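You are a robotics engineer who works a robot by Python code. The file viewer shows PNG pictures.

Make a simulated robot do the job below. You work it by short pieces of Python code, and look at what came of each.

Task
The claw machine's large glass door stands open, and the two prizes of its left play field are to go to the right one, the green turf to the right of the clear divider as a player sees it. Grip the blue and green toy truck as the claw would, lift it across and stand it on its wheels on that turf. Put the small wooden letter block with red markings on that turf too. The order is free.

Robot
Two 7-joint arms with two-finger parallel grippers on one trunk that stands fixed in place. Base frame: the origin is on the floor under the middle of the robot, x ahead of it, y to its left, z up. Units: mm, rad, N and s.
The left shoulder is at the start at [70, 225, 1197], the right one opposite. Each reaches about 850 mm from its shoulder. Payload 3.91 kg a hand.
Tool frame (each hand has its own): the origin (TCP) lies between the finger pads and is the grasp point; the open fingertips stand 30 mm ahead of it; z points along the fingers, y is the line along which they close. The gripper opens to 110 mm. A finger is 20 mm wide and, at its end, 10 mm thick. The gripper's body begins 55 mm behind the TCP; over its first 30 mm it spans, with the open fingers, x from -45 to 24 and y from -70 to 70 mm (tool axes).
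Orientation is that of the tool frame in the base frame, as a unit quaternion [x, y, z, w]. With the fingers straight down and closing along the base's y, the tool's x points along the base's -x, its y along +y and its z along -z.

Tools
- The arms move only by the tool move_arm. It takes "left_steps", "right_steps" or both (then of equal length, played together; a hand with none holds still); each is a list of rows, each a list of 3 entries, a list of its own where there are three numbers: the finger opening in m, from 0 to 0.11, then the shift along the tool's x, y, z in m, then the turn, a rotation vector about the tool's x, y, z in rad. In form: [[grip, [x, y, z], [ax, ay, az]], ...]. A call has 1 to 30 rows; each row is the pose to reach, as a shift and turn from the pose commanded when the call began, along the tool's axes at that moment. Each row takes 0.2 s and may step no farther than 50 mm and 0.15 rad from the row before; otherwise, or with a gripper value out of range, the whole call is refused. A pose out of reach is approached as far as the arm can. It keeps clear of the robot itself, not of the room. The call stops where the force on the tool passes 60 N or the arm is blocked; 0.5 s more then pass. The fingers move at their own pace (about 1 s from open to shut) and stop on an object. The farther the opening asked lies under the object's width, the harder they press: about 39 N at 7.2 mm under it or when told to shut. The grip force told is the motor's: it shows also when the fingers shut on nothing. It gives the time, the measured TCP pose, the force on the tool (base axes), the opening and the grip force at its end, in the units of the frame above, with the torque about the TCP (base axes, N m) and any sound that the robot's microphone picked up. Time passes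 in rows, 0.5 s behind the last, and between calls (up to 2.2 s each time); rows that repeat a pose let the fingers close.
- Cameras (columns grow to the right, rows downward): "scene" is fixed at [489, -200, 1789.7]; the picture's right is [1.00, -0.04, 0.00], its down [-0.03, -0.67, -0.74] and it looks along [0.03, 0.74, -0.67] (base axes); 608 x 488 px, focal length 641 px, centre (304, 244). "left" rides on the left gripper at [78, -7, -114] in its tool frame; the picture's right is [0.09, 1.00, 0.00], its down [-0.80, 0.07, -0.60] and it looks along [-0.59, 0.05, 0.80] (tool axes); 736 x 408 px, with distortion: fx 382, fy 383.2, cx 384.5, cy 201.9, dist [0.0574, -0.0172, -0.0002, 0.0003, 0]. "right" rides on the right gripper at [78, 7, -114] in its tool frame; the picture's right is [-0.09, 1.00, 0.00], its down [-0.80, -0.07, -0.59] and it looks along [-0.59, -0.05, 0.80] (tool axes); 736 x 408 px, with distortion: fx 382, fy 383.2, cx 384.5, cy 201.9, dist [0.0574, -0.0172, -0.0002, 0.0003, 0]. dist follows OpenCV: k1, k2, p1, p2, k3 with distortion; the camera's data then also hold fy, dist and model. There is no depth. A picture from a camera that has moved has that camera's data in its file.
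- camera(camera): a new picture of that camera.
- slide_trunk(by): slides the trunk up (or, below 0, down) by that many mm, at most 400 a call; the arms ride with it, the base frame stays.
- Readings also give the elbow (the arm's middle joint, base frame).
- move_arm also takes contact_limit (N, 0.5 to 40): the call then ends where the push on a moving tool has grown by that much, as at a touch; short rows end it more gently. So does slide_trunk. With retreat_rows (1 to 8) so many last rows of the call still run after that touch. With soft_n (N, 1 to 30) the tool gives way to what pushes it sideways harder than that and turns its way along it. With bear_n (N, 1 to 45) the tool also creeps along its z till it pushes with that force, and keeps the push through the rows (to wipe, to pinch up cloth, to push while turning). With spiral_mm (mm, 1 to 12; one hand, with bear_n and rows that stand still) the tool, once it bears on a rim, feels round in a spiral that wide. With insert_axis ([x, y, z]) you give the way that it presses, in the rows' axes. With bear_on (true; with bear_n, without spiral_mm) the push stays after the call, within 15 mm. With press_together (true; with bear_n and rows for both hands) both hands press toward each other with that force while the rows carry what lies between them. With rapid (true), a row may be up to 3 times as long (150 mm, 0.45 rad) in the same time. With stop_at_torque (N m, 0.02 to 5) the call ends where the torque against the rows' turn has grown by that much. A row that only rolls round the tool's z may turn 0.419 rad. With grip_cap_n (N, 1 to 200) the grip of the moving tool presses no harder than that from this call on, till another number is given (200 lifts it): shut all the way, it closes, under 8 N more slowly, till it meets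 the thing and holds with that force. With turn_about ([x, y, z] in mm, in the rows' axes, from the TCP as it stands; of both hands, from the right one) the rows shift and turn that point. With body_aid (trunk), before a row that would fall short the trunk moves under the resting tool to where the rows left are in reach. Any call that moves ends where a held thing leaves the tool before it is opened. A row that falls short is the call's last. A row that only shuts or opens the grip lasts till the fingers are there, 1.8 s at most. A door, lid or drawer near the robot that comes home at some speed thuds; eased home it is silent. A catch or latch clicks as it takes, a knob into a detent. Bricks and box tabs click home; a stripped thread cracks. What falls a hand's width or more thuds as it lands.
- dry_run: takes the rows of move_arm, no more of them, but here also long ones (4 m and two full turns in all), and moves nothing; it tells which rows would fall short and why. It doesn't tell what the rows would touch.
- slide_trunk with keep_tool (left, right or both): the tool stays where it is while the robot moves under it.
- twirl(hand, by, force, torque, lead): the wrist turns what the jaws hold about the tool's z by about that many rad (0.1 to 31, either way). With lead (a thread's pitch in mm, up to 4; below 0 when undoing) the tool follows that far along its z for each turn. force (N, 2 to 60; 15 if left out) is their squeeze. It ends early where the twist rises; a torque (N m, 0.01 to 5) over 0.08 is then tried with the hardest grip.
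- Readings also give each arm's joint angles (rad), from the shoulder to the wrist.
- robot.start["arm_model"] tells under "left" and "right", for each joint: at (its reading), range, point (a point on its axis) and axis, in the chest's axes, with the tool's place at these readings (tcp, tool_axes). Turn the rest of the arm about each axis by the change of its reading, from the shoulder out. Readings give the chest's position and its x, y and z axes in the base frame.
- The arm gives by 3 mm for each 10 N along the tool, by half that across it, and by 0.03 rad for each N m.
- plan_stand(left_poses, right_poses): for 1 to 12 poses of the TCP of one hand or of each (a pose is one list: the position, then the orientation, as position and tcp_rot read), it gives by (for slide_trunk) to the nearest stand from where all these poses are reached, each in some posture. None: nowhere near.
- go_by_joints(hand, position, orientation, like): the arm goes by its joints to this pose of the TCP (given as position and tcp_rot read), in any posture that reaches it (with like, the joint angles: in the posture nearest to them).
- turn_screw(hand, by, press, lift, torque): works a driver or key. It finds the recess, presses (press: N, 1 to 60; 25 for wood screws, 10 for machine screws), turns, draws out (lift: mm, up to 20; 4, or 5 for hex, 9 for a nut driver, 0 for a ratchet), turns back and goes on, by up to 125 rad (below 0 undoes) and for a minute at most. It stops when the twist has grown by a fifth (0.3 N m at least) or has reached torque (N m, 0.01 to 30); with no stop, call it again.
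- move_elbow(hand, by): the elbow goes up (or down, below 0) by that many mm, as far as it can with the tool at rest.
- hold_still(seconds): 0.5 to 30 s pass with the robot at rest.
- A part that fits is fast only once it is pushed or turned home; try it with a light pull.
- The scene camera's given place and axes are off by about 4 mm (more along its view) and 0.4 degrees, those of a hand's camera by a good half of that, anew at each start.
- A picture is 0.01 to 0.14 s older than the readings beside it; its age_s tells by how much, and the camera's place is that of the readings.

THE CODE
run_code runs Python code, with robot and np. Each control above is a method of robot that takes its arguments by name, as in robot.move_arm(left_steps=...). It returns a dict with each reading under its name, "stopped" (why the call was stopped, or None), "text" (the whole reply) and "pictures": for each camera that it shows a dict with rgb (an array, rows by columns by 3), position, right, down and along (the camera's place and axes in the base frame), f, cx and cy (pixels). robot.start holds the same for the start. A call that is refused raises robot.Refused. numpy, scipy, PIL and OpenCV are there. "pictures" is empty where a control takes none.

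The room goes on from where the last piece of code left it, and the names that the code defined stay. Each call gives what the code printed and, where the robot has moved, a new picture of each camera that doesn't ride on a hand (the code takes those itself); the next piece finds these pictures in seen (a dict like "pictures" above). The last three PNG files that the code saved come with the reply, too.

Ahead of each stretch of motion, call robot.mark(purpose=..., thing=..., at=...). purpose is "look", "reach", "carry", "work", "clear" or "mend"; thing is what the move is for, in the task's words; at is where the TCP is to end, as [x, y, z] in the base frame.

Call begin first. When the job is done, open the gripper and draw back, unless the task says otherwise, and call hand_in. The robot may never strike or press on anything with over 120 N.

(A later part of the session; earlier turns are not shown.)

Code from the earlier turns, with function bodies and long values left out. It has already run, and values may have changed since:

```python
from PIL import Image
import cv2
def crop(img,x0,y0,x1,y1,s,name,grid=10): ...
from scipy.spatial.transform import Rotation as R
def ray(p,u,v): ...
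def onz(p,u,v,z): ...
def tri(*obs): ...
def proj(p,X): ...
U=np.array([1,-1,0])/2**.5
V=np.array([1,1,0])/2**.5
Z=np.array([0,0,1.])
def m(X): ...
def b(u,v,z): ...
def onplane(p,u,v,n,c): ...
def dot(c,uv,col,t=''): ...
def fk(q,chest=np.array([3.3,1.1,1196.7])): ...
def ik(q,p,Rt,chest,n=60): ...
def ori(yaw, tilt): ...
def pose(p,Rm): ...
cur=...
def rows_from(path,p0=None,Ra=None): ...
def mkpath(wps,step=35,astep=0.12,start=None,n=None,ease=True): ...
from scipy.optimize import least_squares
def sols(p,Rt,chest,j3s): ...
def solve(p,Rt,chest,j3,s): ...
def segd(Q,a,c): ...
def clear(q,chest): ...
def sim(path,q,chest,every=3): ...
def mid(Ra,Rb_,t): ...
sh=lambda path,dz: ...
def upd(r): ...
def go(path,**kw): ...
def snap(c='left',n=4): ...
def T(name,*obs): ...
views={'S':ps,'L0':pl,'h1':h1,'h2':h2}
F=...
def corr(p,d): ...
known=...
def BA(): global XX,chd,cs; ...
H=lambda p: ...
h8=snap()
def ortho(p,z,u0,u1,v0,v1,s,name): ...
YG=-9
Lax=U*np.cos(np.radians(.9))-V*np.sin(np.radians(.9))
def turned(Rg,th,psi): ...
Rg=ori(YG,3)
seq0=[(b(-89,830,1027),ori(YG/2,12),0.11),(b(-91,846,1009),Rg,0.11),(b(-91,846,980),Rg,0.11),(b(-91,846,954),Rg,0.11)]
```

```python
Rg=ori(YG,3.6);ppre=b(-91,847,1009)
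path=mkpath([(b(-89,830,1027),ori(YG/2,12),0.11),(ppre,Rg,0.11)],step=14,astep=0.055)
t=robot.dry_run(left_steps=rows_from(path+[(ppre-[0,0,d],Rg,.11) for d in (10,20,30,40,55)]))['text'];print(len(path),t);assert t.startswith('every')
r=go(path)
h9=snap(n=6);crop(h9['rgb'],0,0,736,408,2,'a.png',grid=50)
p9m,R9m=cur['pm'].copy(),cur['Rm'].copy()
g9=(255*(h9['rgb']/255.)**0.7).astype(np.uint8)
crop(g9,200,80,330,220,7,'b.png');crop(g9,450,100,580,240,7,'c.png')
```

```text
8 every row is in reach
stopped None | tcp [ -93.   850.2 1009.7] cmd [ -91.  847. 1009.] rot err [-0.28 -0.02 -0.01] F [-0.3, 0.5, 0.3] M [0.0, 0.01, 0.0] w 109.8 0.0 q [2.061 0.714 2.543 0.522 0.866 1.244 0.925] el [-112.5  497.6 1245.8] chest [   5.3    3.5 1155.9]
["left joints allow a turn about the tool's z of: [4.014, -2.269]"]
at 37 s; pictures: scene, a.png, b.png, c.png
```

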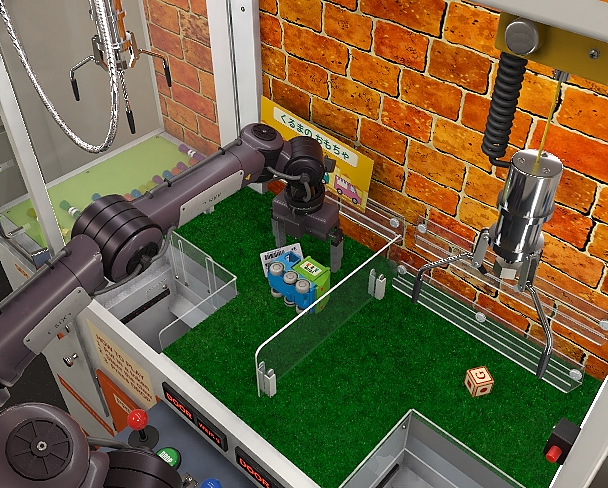

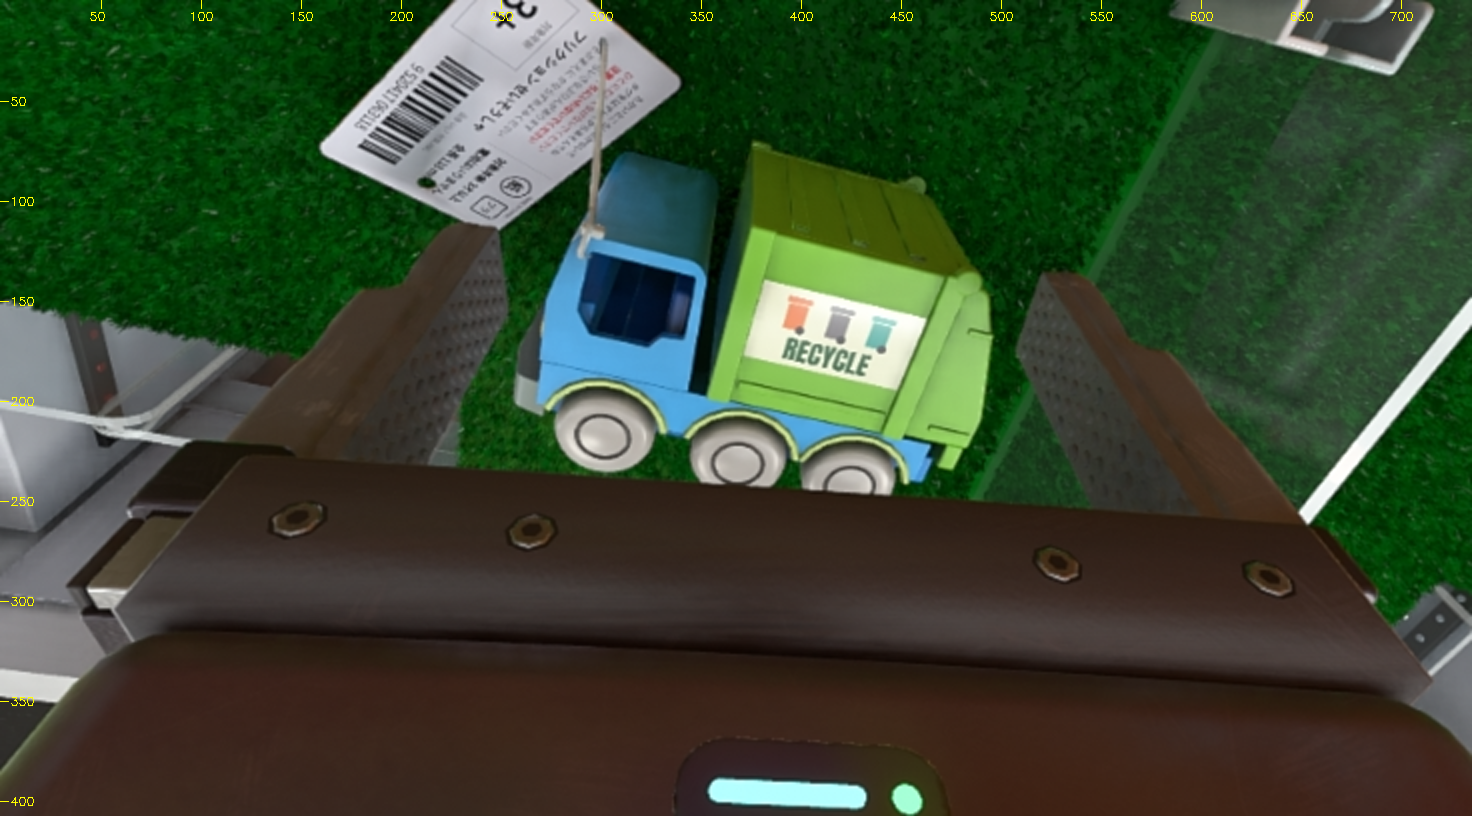

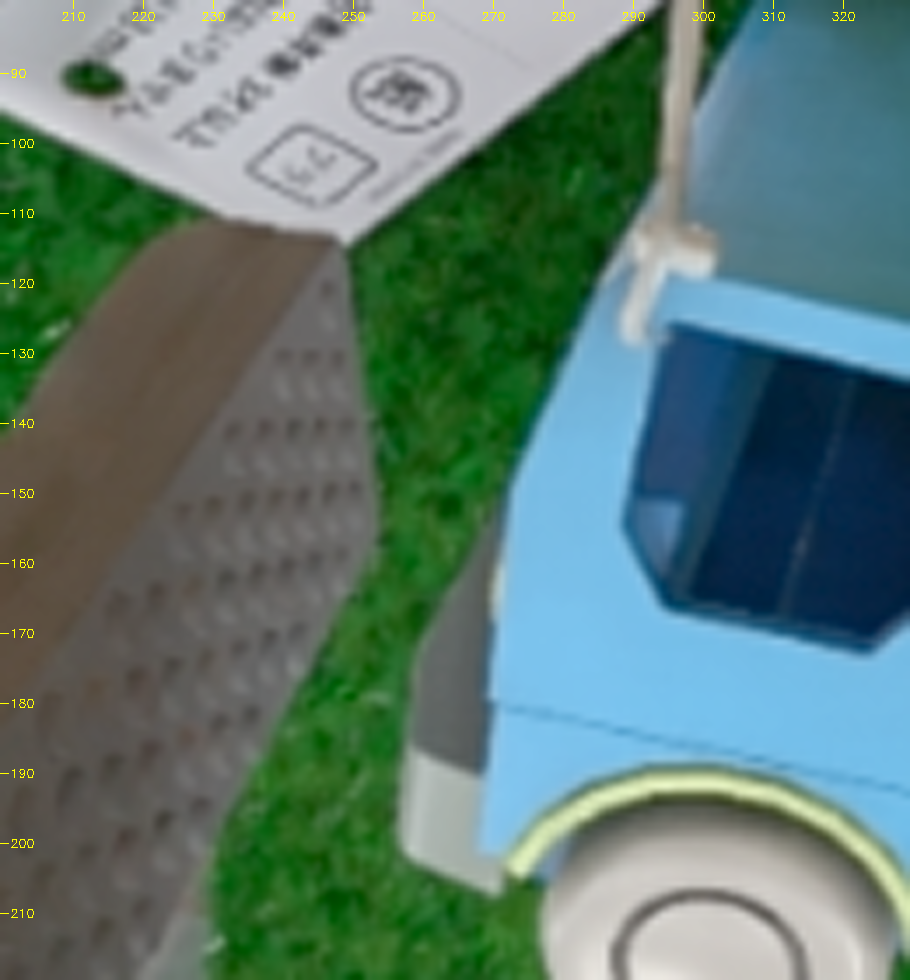

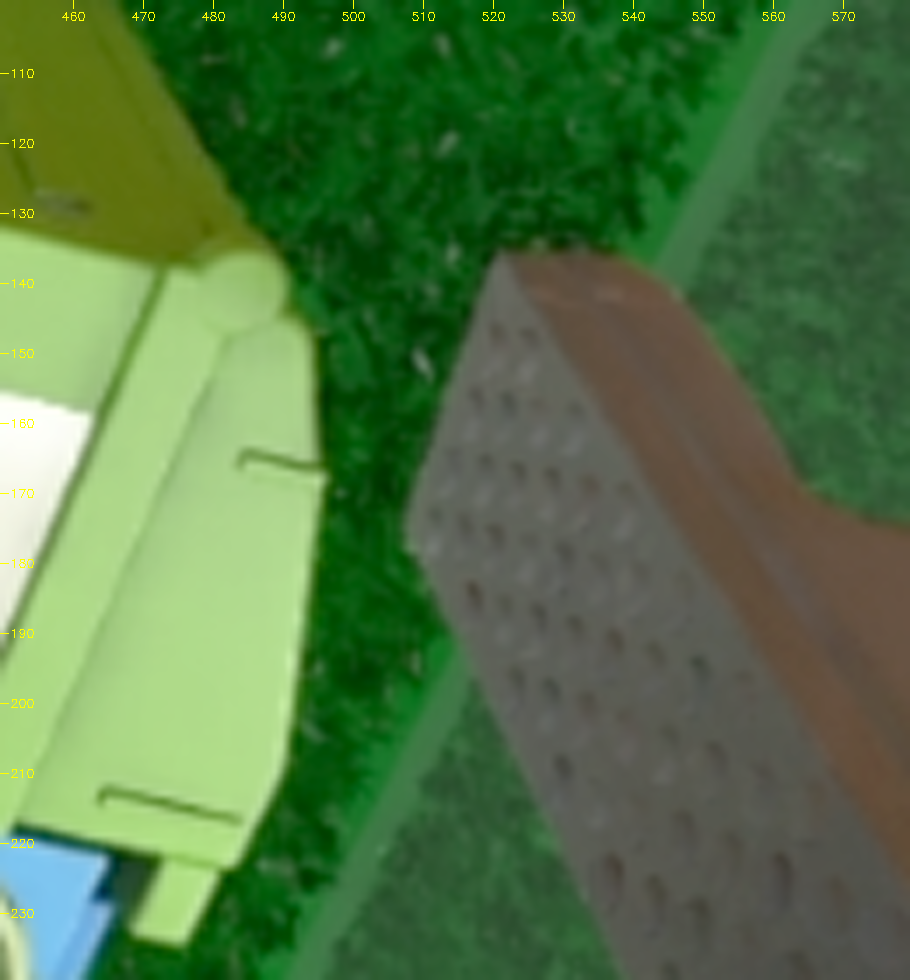

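```python
views['h9']=h9
for k,uv in dict(w1=(301,217.3),w2=(368.7,230.7),hinge=(484,141),knee=(490,210),label1=(382.5,139.3),label2=(462.3,159),tagc2=(340.5,41)).items(): F[k].append(('h9',)+uv)
F['seam']=[('h8',283.3,130.2),('h9',269.7,180)];F['tailc']=[('h8',483.8,146.3),('h9',483.3,223.5)];F['rib']=[('h8',481.5,83),('h9',496,167)]
F['wk']=[('h8',283.7,96),('h9',272.5,148.5)]
known=known[:3]+[('h9',p9m+R9m@[x,y,30],u,v,0.7) for x,y,u,v in [(10,-54.9,248.5,113.5),(-10,-54.9,253.8,158),(10,54.9,521,135.7),(-10,54.9,507,177)]]
BA()
for a,P,u,v,s in known[3:]: print(proj(H(h9),P).round(1),u,v)
for k in ('seam','wk','knee','rib','tailc','w1'):
    z=XX[k][2];o=[x for x in F[k] if x[0]=='h9'][0]
    X=onz(H(h9),o[1],o[2],z);print(k,m(X),'tool',(R9m.T@(X-p9m)).round(1))
s9=snap('scene');crop((255*(s9['rgb']/255.)**0.7).astype(np.uint8),250,200,360,320,8,'a.png')
```

```text
[-7.5290e-01 -6.2880e-01 -1.0697e+01  3.5000e-03  4.0000e-03  3.5000e-03] [ 1.6396 -2.5171 -0.5003 -0.0102 -0.0035  0.0039] rms 0.77 4.5
b1 [-281.2  937.9  935.2]
b2 [-254.4  926.5  935.2]
b3 [-265.7  899.8  935.5]
b4 [-292.6  911.   935.8]
dot [-259.5  913.2  914.8]
rect [-280.   902.9  917. ]
tagcorner [-157.1  898.4  944.1]
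plus [-160.9  882.   935.9]
hole [-139.8  882.6  929.6]
tagc2 [-121.3  875.6  919.7]
bar [-173.7  870.9  933.8]
boxtop [-98.8 861.8 971.2]
mortar [-295.9 1023.9  897.2]
post [-369.5 1002.6  898. ]
screw1 [-380.8  746.6  810.5]
screw2 [-349.6  747.1  808.9]
guard [-399.4  750.8  943.8]
slot [-350.8  749.5  934. ]
ball [-128.3  465.5  854.9]
tcbr [-178.5  750.2  898.2]
tcbl [-418.6  750.5  897.8]
ribtop [-93.7 862.  972.4]
label1 [-93.2 850.2 969.9]
label2 [-54.8 849.3 970.2]
hinge [-49.1 860.4 971.1]
dot2 [-210.1  901.   916.4]
w1 [-123.7  799.2  969.9]
w2 [-88.4 798.6 970. ]
w3 [-57.5 797.9 971. ]
knee [-31.3 825.3 969.5]
binw1 [-82.5 839.4 971.1]
binw3 [-62.3 839.  970.7]
seam [-141.3  816.1  967.2]
tailc [-30.7 815.2 967.1]
rib [-37.5 848.2 967.7]
wk [-140.9  834.   968.6]
[[249.1 113.6]] 248.5 113.5
[[255.5 157.4]] 253.8 158
[[519.9 133.9]] 521 135.7
[[506.3 174.8]] 507 177
seam [-141.3  816.1  967.2] tool [-28.7 -53.3  40.6]
wk [-141.   833.9  968.6] tool [-11.  -50.2  40.2]
knee [-32.1 825.4 969.5] tool [-36.5  56.1  38.3]
rib [-38.  848.1 967.7] tool [-13.2  53.8  41.5]
tailc [-31.  815.1 967.1] tool [-46.9  55.6  40.1]
w1 [-123.9  799.5  969.9] tool [-47.6 -38.7  36.7]
at 37 s; pictures: a.png
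```

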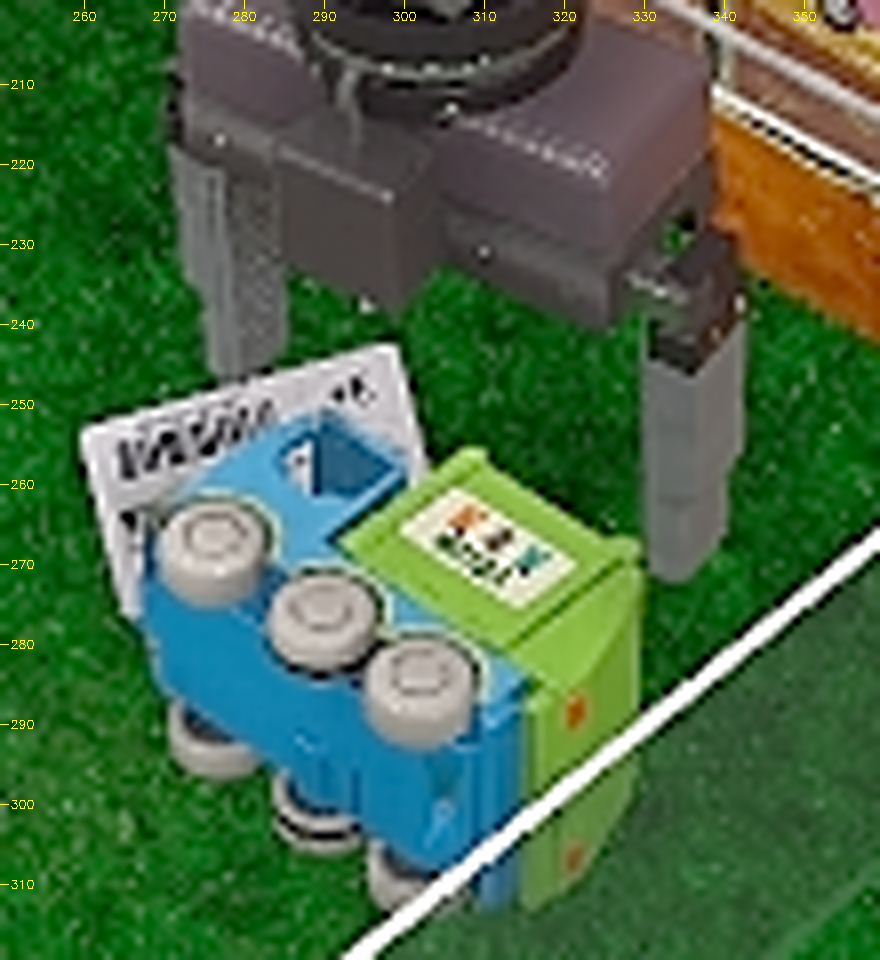

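```python
p1=ppre+Rg@[-3,1.7,0];p1[2]=1003
r=go([(ppre+(p1-ppre)*f,Rg,0.11) for f in (0.5,1)])
h10=snap(n=6);p10m,R10m=cur['pm'].copy(),cur['Rm'].copy()
def track(a,bb,pts):
    ga=cv2.cvtColor(a['rgb'],cv2.COLOR_RGB2GRAY);gb=cv2.cvtColor(bb['rgb'],cv2.COLOR_RGB2GRAY)
    q,st_,er=cv2.calcOpticalFlowPyrLK(ga,gb,np.float32(pts).reshape(-1,1,2),None,winSize=(21,21),maxLevel=3);return q.reshape(-1,2)
ks=['w1','label1','label2','hinge','seam','wk','knee','rib','tailc']
pts9=np.array([[x for x in F[k] if x[0]=='h9'][0][1:] for k in ks])
X9=np.array([onz(H(h9),u,v,XX[k][2]) for k,(u,v) in zip(ks,pts9)])
def rel(hn,pm,Rm):
    q=track(h9,hn,pts9)
    s=least_squares(lambda d:(proj(H(hn),X9+d)-q).ravel(),np.zeros(3),loss='soft_l1');print('shift',m(s.x),np.abs(s.fun).max().round(1))
    for k,X in zip(ks,X9):
        if k in('seam','wk','knee','rib'):print(k,(Rm.T@(X+s.x-pm)).round(1))
rel(h10,p10m,R10m)
crop(h10['rgb'],180,60,580,260,3,'a.png',grid=20)
```

```text
stopped None | tcp [ -89.4  844.9 1002.8] cmd [ -88.9  844.3 1003. ] rot err [-0.18  0.04 -0.01] F [-0.4, -0.2, 0.0] M [0.01, 0.03, 0.01] w 109.8 0.0 q [2.07  0.688 2.492 0.569 0.899 1.19  0.953] el [-107.1  491.8 1249.8] chest [   5.4    3.3 1155.9]
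["left joints allow a turn about the tool's z of: [4.014, -2.443]"]
shift [0.3 1.3 0.9] 2.3
seam [-21.2 -55.4  33.3]
wk [ -3.6 -52.3  33. ]
knee [-29.   54.   30.9]
rib [-5.8 51.7 34.1]
at 38 s; pictures: scene, a.png
```

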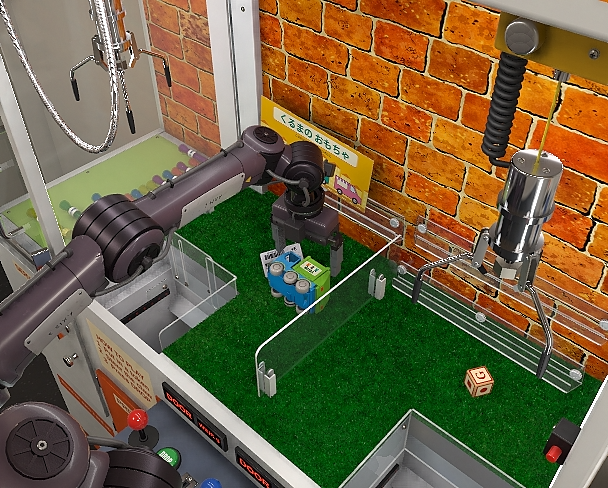

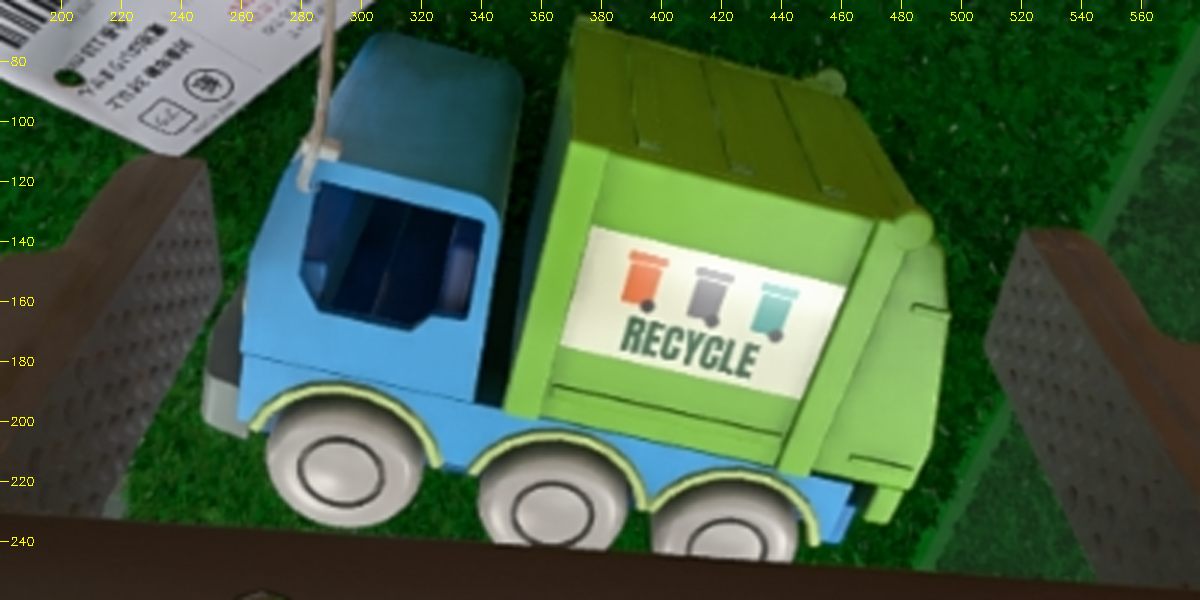

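```python
pgt=p1+Rg@[1.5,-0.7,0];pgt[2]=955
pa=p1+Rg@[0,-0.7,0]
path=[]
for z in (1000,995,990,985,980,975,970,965,960,955):
    f=(1000-z)/45;p=pa+(pgt-pa)*f;p[2]=z;path.append((p,Rg,0.11))
t=robot.dry_run(left_steps=rows_from(path))['text'];print(t);assert t.startswith('every')
r=go(path,contact_limit=4)
h11=snap();crop(h11['rgb'],0,0,736,408,2,'a.png',grid=50)
s11=snap('scene');crop((255*(s11['rgb']/255.)**0.7).astype(np.uint8),250,200,360,320,8,'b.png')
```

```text
every row is in reach
stopped None | tcp [-89.9 845.9 956.6] cmd [-89.8 845.7 955. ] rot err [-0.18  0.04 -0.06] F [1.0, -0.2, -0.3] M [-0.02, 0.01, -0.01] w 109.8 0.1 q [1.979 0.681 2.482 0.595 0.878 1.077 0.934] el [-100.6  497.  1230.4] chest [   5.5    3.4 1155.9]
["left joints allow a turn about the tool's z of: [4.189, -2.269]"]
at 40 s; pictures: scene, a.png, b.png
```

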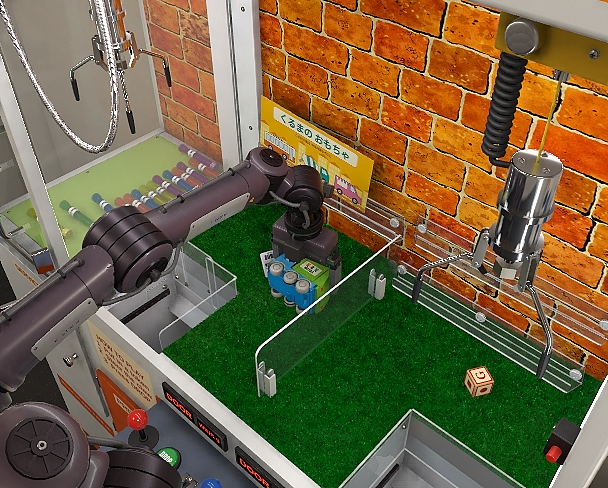

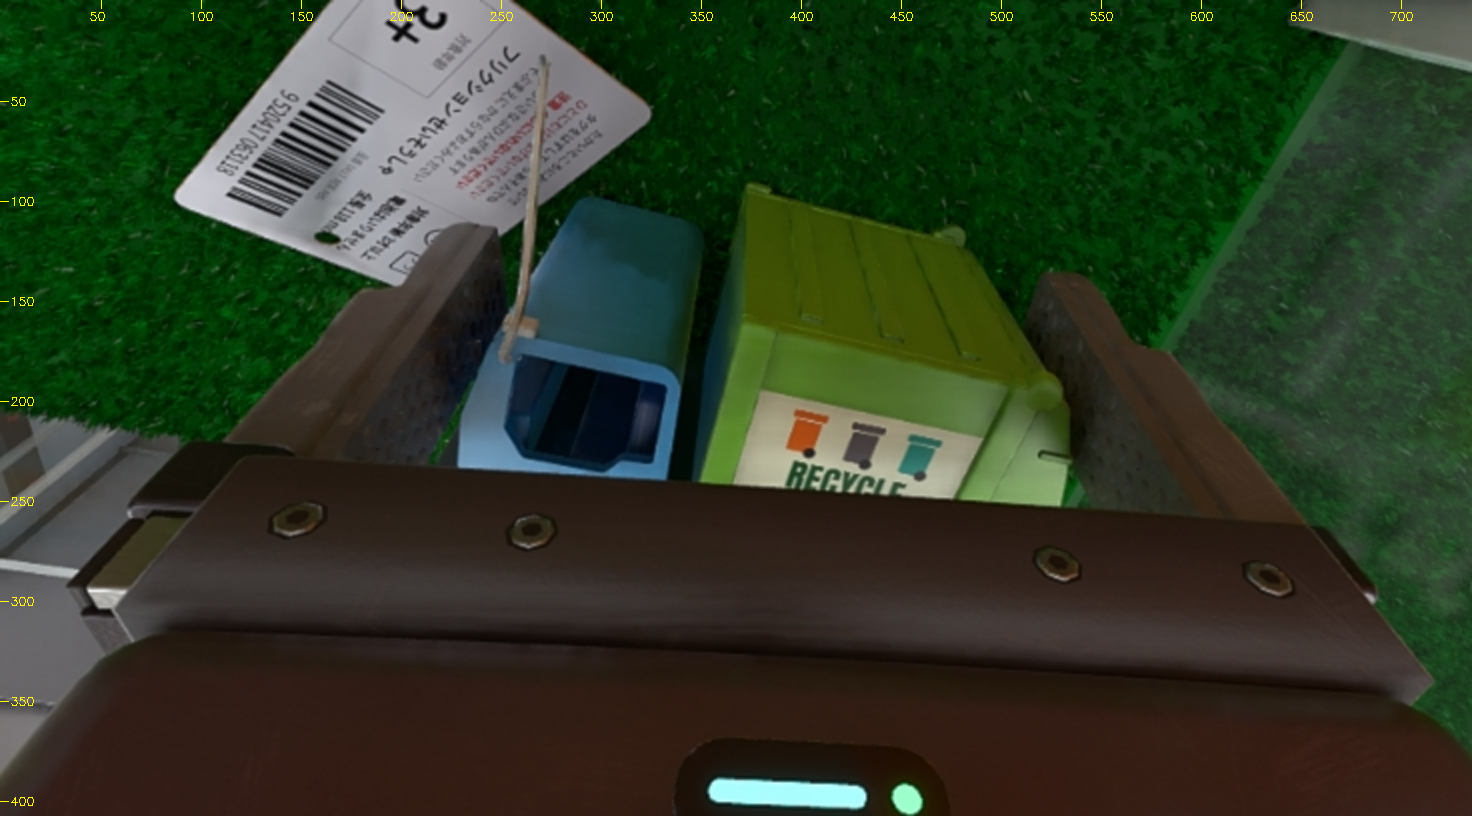

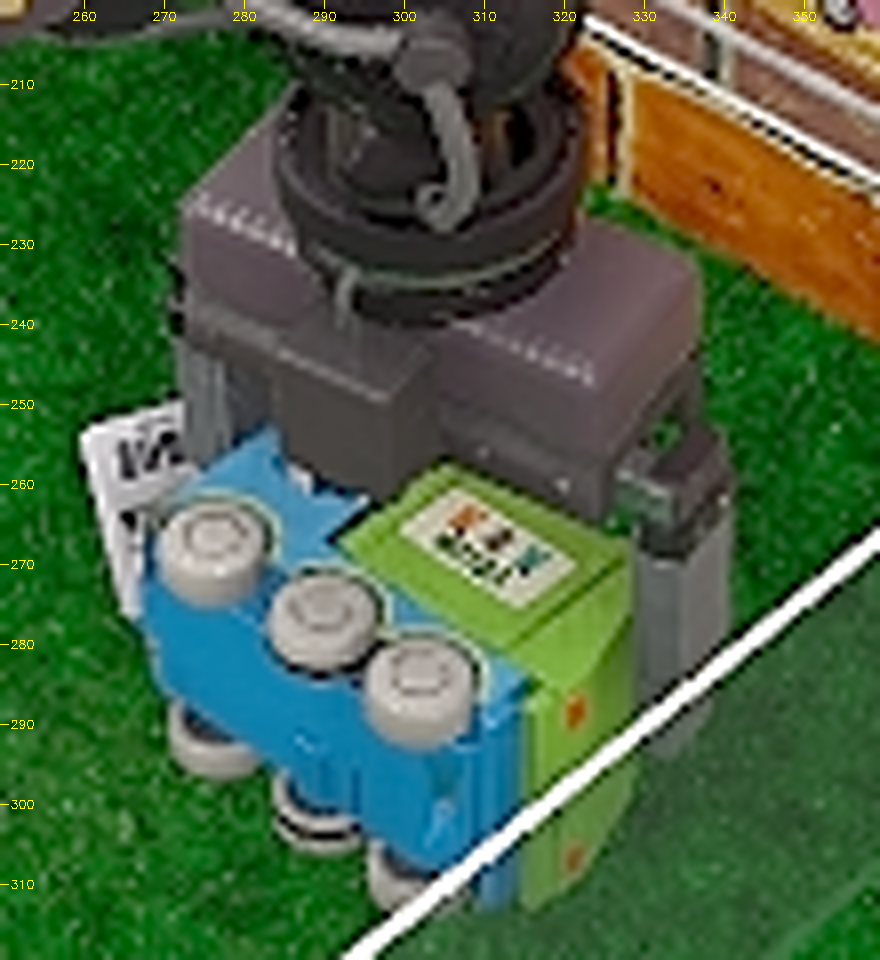

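```python
r=go([(pgt,Rg,0.0)])
h12=snap(n=1);crop(h12['rgb'],0,0,736,408,2,'a.png',grid=50)
s12=snap('scene');crop((255*(s12['rgb']/255.)**0.7).astype(np.uint8),250,200,360,320,8,'b.png')
h13=snap()
tp=[(404,226),(432,232),(460,238),(381,194),(491,218),(373,93),(272,30),(325,57),(164,119),(257,177)]
print((track(h11,h12,tp)-tp).round(1).tolist());print((track(h11,h13,tp)-tp).round(1).tolist())
pgt_m,Rgt_m=cur['pm'].copy(),cur['Rm'].copy()
```

```text
stopped None | tcp [-89.4 846.  956.6] cmd [-89.8 845.7 955. ] rot err [-0.08  0.09 -0.06] F [0.4, 0.0, 0.3] M [-0.05, -0.01, 0.01] w 104.3 39.0 q [1.977 0.679 2.482 0.593 0.874 1.08  0.934] el [ -98.5  500.3 1232. ] chest [   5.4    3.2 1155.9]
["left joints allow a turn about the tool's z of: [4.189, -2.269]"]
[[-1.5, 0.8], [-1.4, 0.7], [-1.3, 0.2], [-1.9, 0.5], [-1.2, 0.5], [-1.3, 0.2], [-1.9, 1.2], [-1.8, 0.8], [-1.4, 0.3], [-1.8, 1.3]]
[[-1.5, 0.8], [-1.4, 0.8], [-1.3, 0.2], [-1.7, 0.9], [-1.5, 0.9], [-1.2, 0.3], [-2.0, 1.1], [-1.9, 0.8], [-1.4, 0.3], [-1.8, 1.1]]
at 42 s; pictures: scene, a.png, b.png
```

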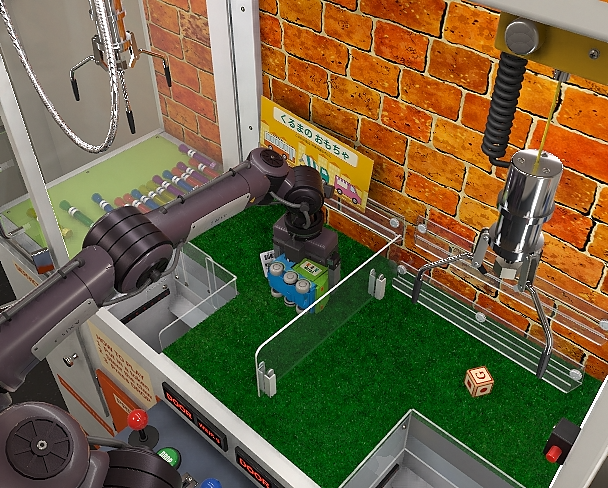

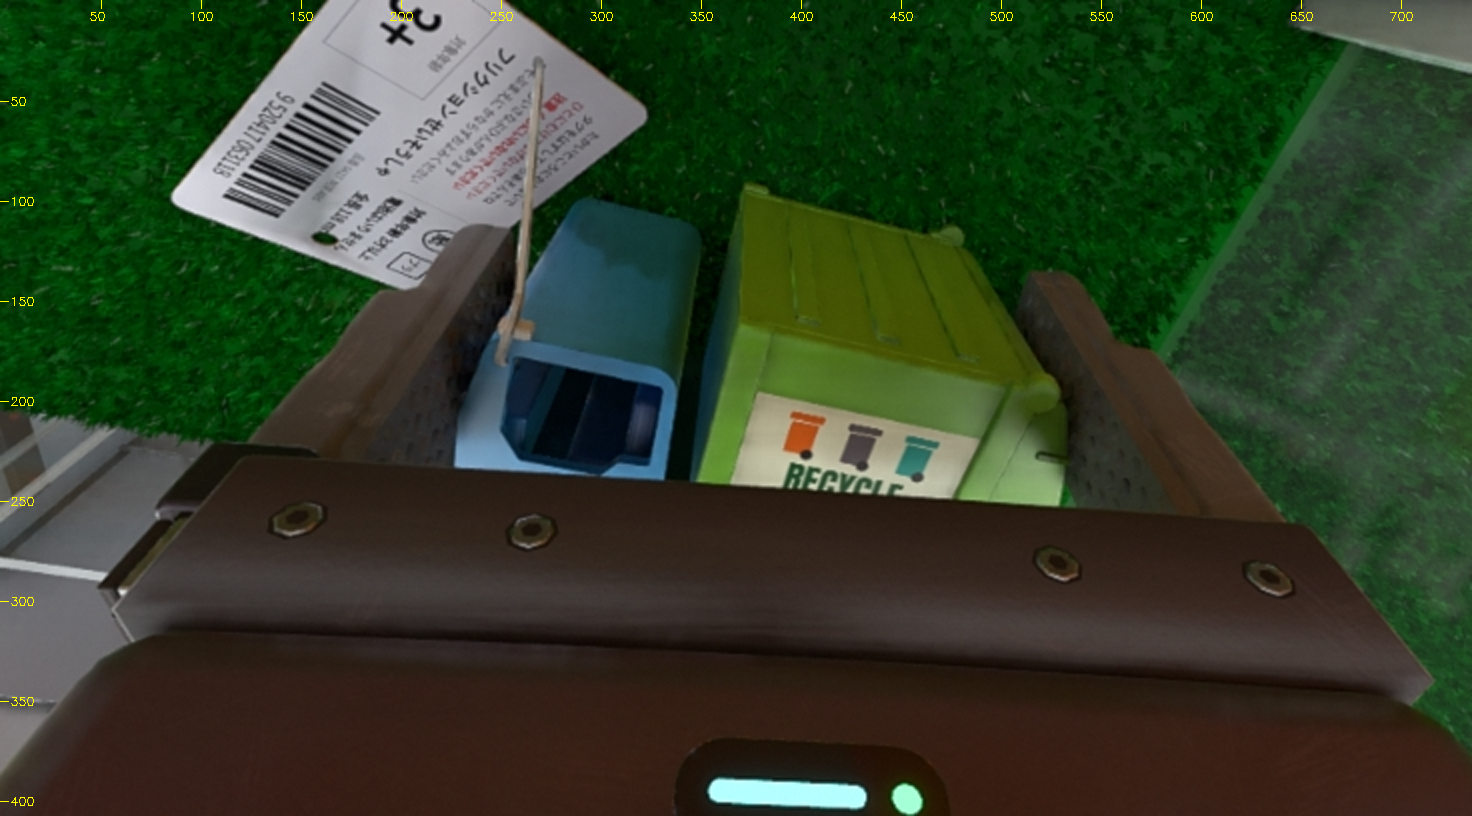

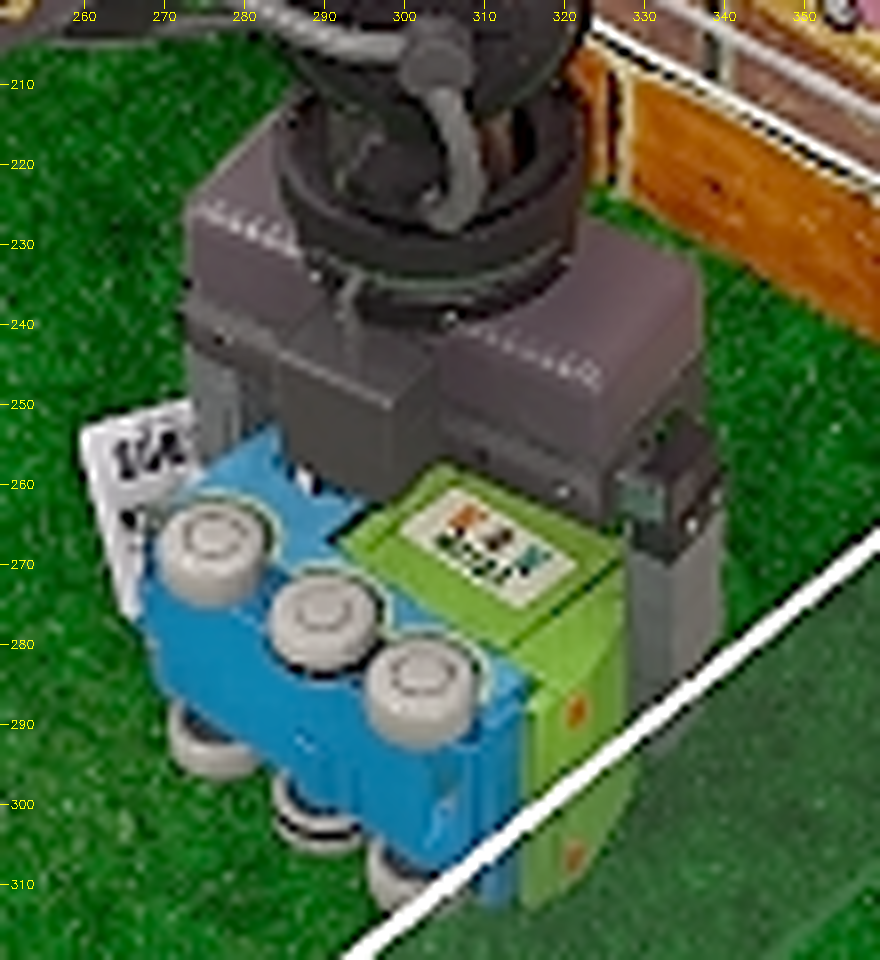

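```python
body=[b(u,v,z) for u in np.linspace(-146,-31,8) for v in (785,823,862) for z in (900,970)]
tag=[b(-170,813,909),b(-121,876,919),b(-207,836,934),b(-157,898,944)]
TB=(np.array(body+tag)-pgt_m)@Rgt_m
def tclear(path):
    for p,Rm,g in path:
        X=TB@Rm.T+p;M=np.array([m(x) for x in X])
        d=np.hypot(M[:,0]-20,np.maximum(M[:,2]-1018,0)).min()
        print(m(p).round(),'low',M[:,2].min().round(),'div',d.round(),'vmax',M[:,1].max().round(),end=' | ')
    print()
psi=15;pu,pvv=160,835
W1=[(b(-90,843,985),turned(Rg,3,0),0),(b(-91,840,1025),turned(Rg,20,1),0),(b(-88,838,1075),turned(Rg,42,3),0)]
W2=[(b(-55,838,1112),turned(Rg,51,psi*.4),0),(b(15,838,1122),turned(Rg,58,psi*.6),0),(b(90,838,1118),turned(Rg,64,psi*.8),0),(b(150,pvv+4,1082),turned(Rg,72,psi),0),(b(pu,pvv,1025),turned(Rg,81,psi),0),(b(pu,pvv,985),turned(Rg,85,psi),0)]
pa1=mkpath(W1,step=18,astep=0.085);pa2=mkpath(W2,step=25,astep=0.07,start=pa1[-1])
tclear(pa1[::2]+pa2);q=sim(pa1+pa2,cur['q'],cur['chest'],3)
print(len(pa1),len(pa2));t=robot.dry_run(left_steps=rows_from(pa1[1::2]+pa2))['text'];print(t)
t=robot.dry_run(left_steps=rows_from(pa1))['text'];assert t.startswith('every')
robot.mark(purpose='carry',thing='blue and green toy truck',at=[float(x) for x in b(pu,pvv,963)])
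r=go(pa1)
h14=snap();crop(h14['rgb'],0,0,736,408,2,'a.png',grid=50)
print((track(h13,h14,tp)-tp).round(1).tolist())
```

```text
[-90. 845. 962.] low 904.0 div 51.0 vmax 897.0 | [-90. 843. 990.] low 928.0 div 52.0 vmax 896.0 | [ -91.  841. 1011.] low 942.0 div 52.0 vmax 895.0 | [ -91.  840. 1032.] low 956.0 div 51.0 vmax 894.0 | [ -90.  839. 1053.] low 972.0 div 49.0 vmax 892.0 | [ -88.  838. 1071.] low 988.0 div 48.0 vmax 890.0 | [ -85.  838. 1082.] low 999.0 div 45.0 vmax 892.0 | [ -76.  838. 1096.] low 1012.0 div 37.0 vmax 894.0 | [ -60.  838. 1110.] low 1026.0 div 23.0 vmax 897.0 | [ -41.  838. 1116.] low 1032.0 div 16.0 vmax 899.0 | [ -16.  838. 1120.] low 1037.0 div 21.0 vmax 901.0 | [  10.  838. 1122.] low 1039.0 div 22.0 vmax 903.0 | [  35.  838. 1122.] low 1040.0 div 22.0 vmax 904.0 | [  60.  838. 1120.] low 1039.0 div 22.0 vmax 905.0 | [  84.  838. 1119.] low 1038.0 div 25.0 vmax 906.0 | [ 108.  839. 1113.] low 1034.0 div 43.0 vmax 908.0 | [ 133.  840. 1100.] low 1022.0 div 55.0 vmax 910.0 | [ 149.  839. 1084.] low 1007.0 div 52.0 vmax 911.0 | [ 156.  837. 1063.] low 989.0 div 39.0 vmax 909.0 | [ 160.  835. 1037.] low 966.0 div 32.0 vmax 907.0 | [ 160.  835. 1012.] low 943.0 div 33.0 vmax 906.0 | [160. 835. 994.] low 926.0 div 33.0 vmax 906.0 | [160. 835. 985.] low 918.0 div 33.0 vmax 906.0 | 
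0 tcp [-90. 845. 962.] j6 [ -88.  831. 1151.] j5 [-134.  782. 1183.] el [ -98.  502. 1231.] [1.97 0.68 2.49 0.59 0.87 1.08 0.93] 0.0 [126, 97, 77, 90, 28]
3 tcp [ -91.  842. 1001.] j6 [ -90.  800. 1186.] j5 [-126.  753. 1232.] el [ -54.  480. 1279.] [2.1  0.47 2.15 0.87 0.96 0.75 0.96] 0.0 [128, 100, 73, 92, 51]
6 tcp [ -91.  840. 1032.] j6 [ -92.  755. 1202.] j5 [-110.  705. 1255.] el [   2.  447. 1307.] [2.14 0.24 1.97 1.22 0.88 0.38 0.84] 0.0 [124, 106, 85, 89, 73]
9 tcp [ -89.  838. 1064.] j6 [ -94.  715. 1208.] j5 [-100.  663. 1262.] el [  34.  418. 1321.] [2.18 0.09 1.91 1.45 0.78 0.09 0.75] 0.0 [119, 97, 83, 82, 93]
12 tcp [ -85.  838. 1082.] j6 [ -93.  700. 1212.] j5 [ -95.  646. 1265.] el [  45.  405. 1327.] [ 2.19  0.03  1.9   1.54  0.74 -0.03  0.73] 0.0 [122, 95, 78, 86, 104]
15 tcp [ -41.  838. 1116.] j6 [ -60.  681. 1221.] j5 [ -59.  626. 1272.] el [  69.  378. 1332.] [ 2.21 -0.09  1.93  1.62  0.66 -0.18  0.74] 0.0 [154, 118, 93, 119, 119]
18 tcp [  35.  838. 1122.] j6 [   6.  671. 1208.] j5 [   8.  612. 1254.] el [ 101.  350. 1320.] [ 2.18 -0.23  2.01  1.64  0.51 -0.27  0.85] 0.0 [222, 183, 154, 181, 101]
21 tcp [ 108.  839. 1113.] j6 [  68.  665. 1179.] j5 [  73.  602. 1220.] el [ 126.  333. 1299.] [ 2.12 -0.33  2.11  1.6   0.31 -0.35  0.99] 0.0 [291, 253, 222, 121, 86]
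24 tcp [ 156.  837. 1063.] j6 [ 106.  657. 1099.] j5 [ 120.  590. 1131.] el [ 146.  335. 1257.] [ 1.97 -0.36  2.25  1.56 -0.06 -0.5   1.17] 0.0 [361, 330, 303, 133, 53]
27 tcp [160. 835. 994.] j6 [ 110.  652. 1001.] j5 [ 133.  583. 1020.] el [ 146.  363. 1202.] [ 1.78 -0.29  2.41  1.45 -0.49 -0.62  1.36] 0.0 [412, 383, 346, 204, 38]
28 tcp [160. 835. 985.] j6 [110. 652. 990.] j5 [ 134.  583. 1007.] el [ 145.  368. 1194.] [ 1.75 -0.28  2.43  1.43 -0.54 -0.63  1.38] 0.0 [418, 386, 349, 209, 38]
12 17
every row is in reach
stopped None | tcp [ -87.8  838.8 1074.8] cmd [ -88.  838. 1075.] rot err [ 0.13 -0.14 -0.12] F [0.4, 0.1, -1.4] M [0.03, -0.01, -0.01] w 104.3 39.1 q [ 2.211e+00  4.400e-02  1.916e+00  1.536e+00  7.260e-01 -2.000e-03
  7.160e-01] el [  39.7  402.7 1330.4] chest [   5.7    1.6 1156.2]
["left joints allow a turn about the tool's z of: [4.363, -2.967]"]
[[0.2, -0.4], [0.3, -0.4], [0.5, -0.3], [3.4, -94.5], [-54.4, 176.6], [-1.4, -1.4], [37.9, 32.1], [-0.4, 2.4], [29.3, -57.8], [0.3, 0.4]]
at 45 s; pictures: scene, a.png
```

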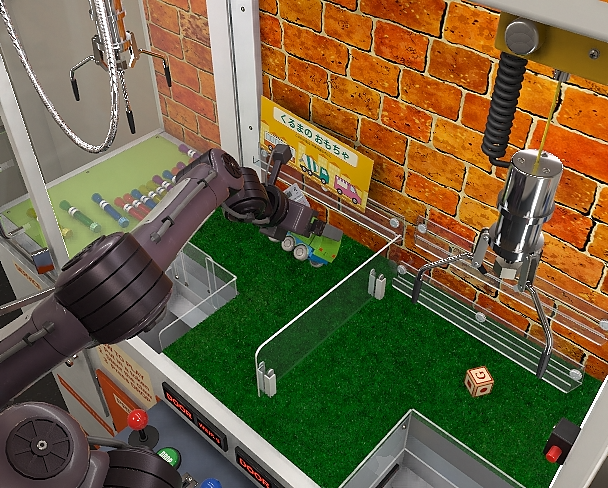

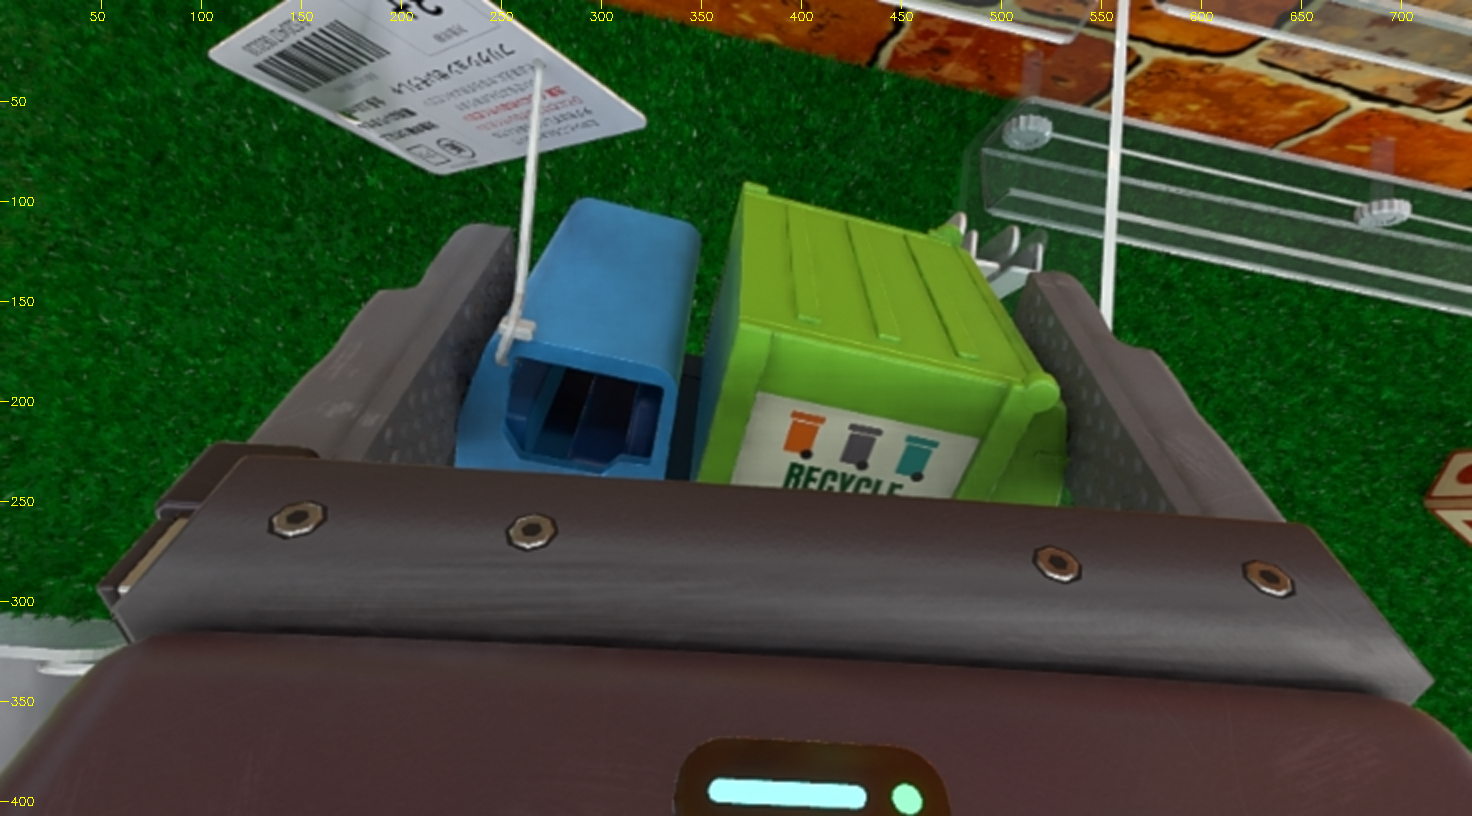

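```python
W2=[(b(-60,838,1120),turned(Rg,50,psi*.4),0),(b(15,840,1132),turned(Rg,56,psi*.6),0),(b(90,842,1128),turned(Rg,62,psi*.8),0),(b(152,pvv+7,1085),turned(Rg,71,psi),0),(b(pu+2,pvv,1025),turned(Rg,81,psi),0),(b(pu+2,pvv,983),turned(Rg,85,psi),0)]
pa2=mkpath(W2,step=23,astep=0.07)
tclear(pa2[::2])
t=robot.dry_run(left_steps=rows_from(pa2+[(b(pu+2,pvv,958),turned(Rg,85,psi),0)]))['text'];print(len(pa2),t);assert t.startswith('every')
r=go(pa2)
h15=snap();crop(h15['rgb'],0,0,736,408,2,'a.png',grid=50)
s15=snap('scene');crop((255*(s15['rgb']/255.)**0.7).astype(np.uint8),240,260,510,460,5,'b.png',grid=20)
x,Rx,P,A=fk(cur['q'],cur['chest']);off=cur['pm']-x
for j,hl,rad in ((5,42,35),(4,50,35)):
    c=P[j]+off;az=abs(A[j][2]);print(j,m(c),A[j].round(2),'lowest',c[2]-hl*az-rad*np.sqrt(1-az*az))
print('box',min((cur['pm']+cur['Rm']@[-45,y,z])[2] for y in(-30,30) for z in(-55,-110)))
tclear([(cur['pm'],cur['Rm'],0)])
```

```text
[ -85.  838. 1084.] low 1000.0 div 46.0 vmax 892.0 | [ -64.  838. 1118.] low 1034.0 div 30.0 vmax 897.0 | [ -25.  839. 1129.] low 1045.0 div 28.0 vmax 901.0 | [  22.  840. 1132.] low 1049.0 div 32.0 vmax 905.0 | [  67.  842. 1130.] low 1048.0 div 30.0 vmax 909.0 | [ 110.  843. 1122.] low 1042.0 div 48.0 vmax 912.0 | [ 148.  843. 1093.] low 1015.0 div 59.0 vmax 915.0 | [ 160.  837. 1053.] low 980.0 div 37.0 vmax 909.0 | [ 162.  835. 1008.] low 939.0 div 35.0 vmax 906.0 | [162. 835. 983.] low 916.0 div 35.0 vmax 906.0 | 
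19 every row is in reach
stopped None | tcp [161.2 835.4 983.5] cmd [162. 835. 983.] rot err [ 0.17  0.08 -0.09] F [0.1, 0.0, -0.1] M [0.0, 0.02, -0.02] w 104.3 39.2 q [ 1.784 -0.251  2.471  1.431 -0.548 -0.651  1.337] el [ 140.6  366.8 1200.8] chest [5.2000e+00 1.1000e+00 1.1567e+03]
["left joints allow a turn about the tool's z of: [0.175, -1.745]"]
5 [111.1 652.1 986.7] [-0.18  0.35  0.92] lowest 934.2150691457973
4 [ 135.7  584.  1005.8] [-0.89  0.33 -0.31] lowest 957.1160260289747
box 935.3524064171123
[161. 835. 984.] low 917.0 div 34.0 vmax 906.0 |
at 49 s; pictures: scene, a.png, b.png
```

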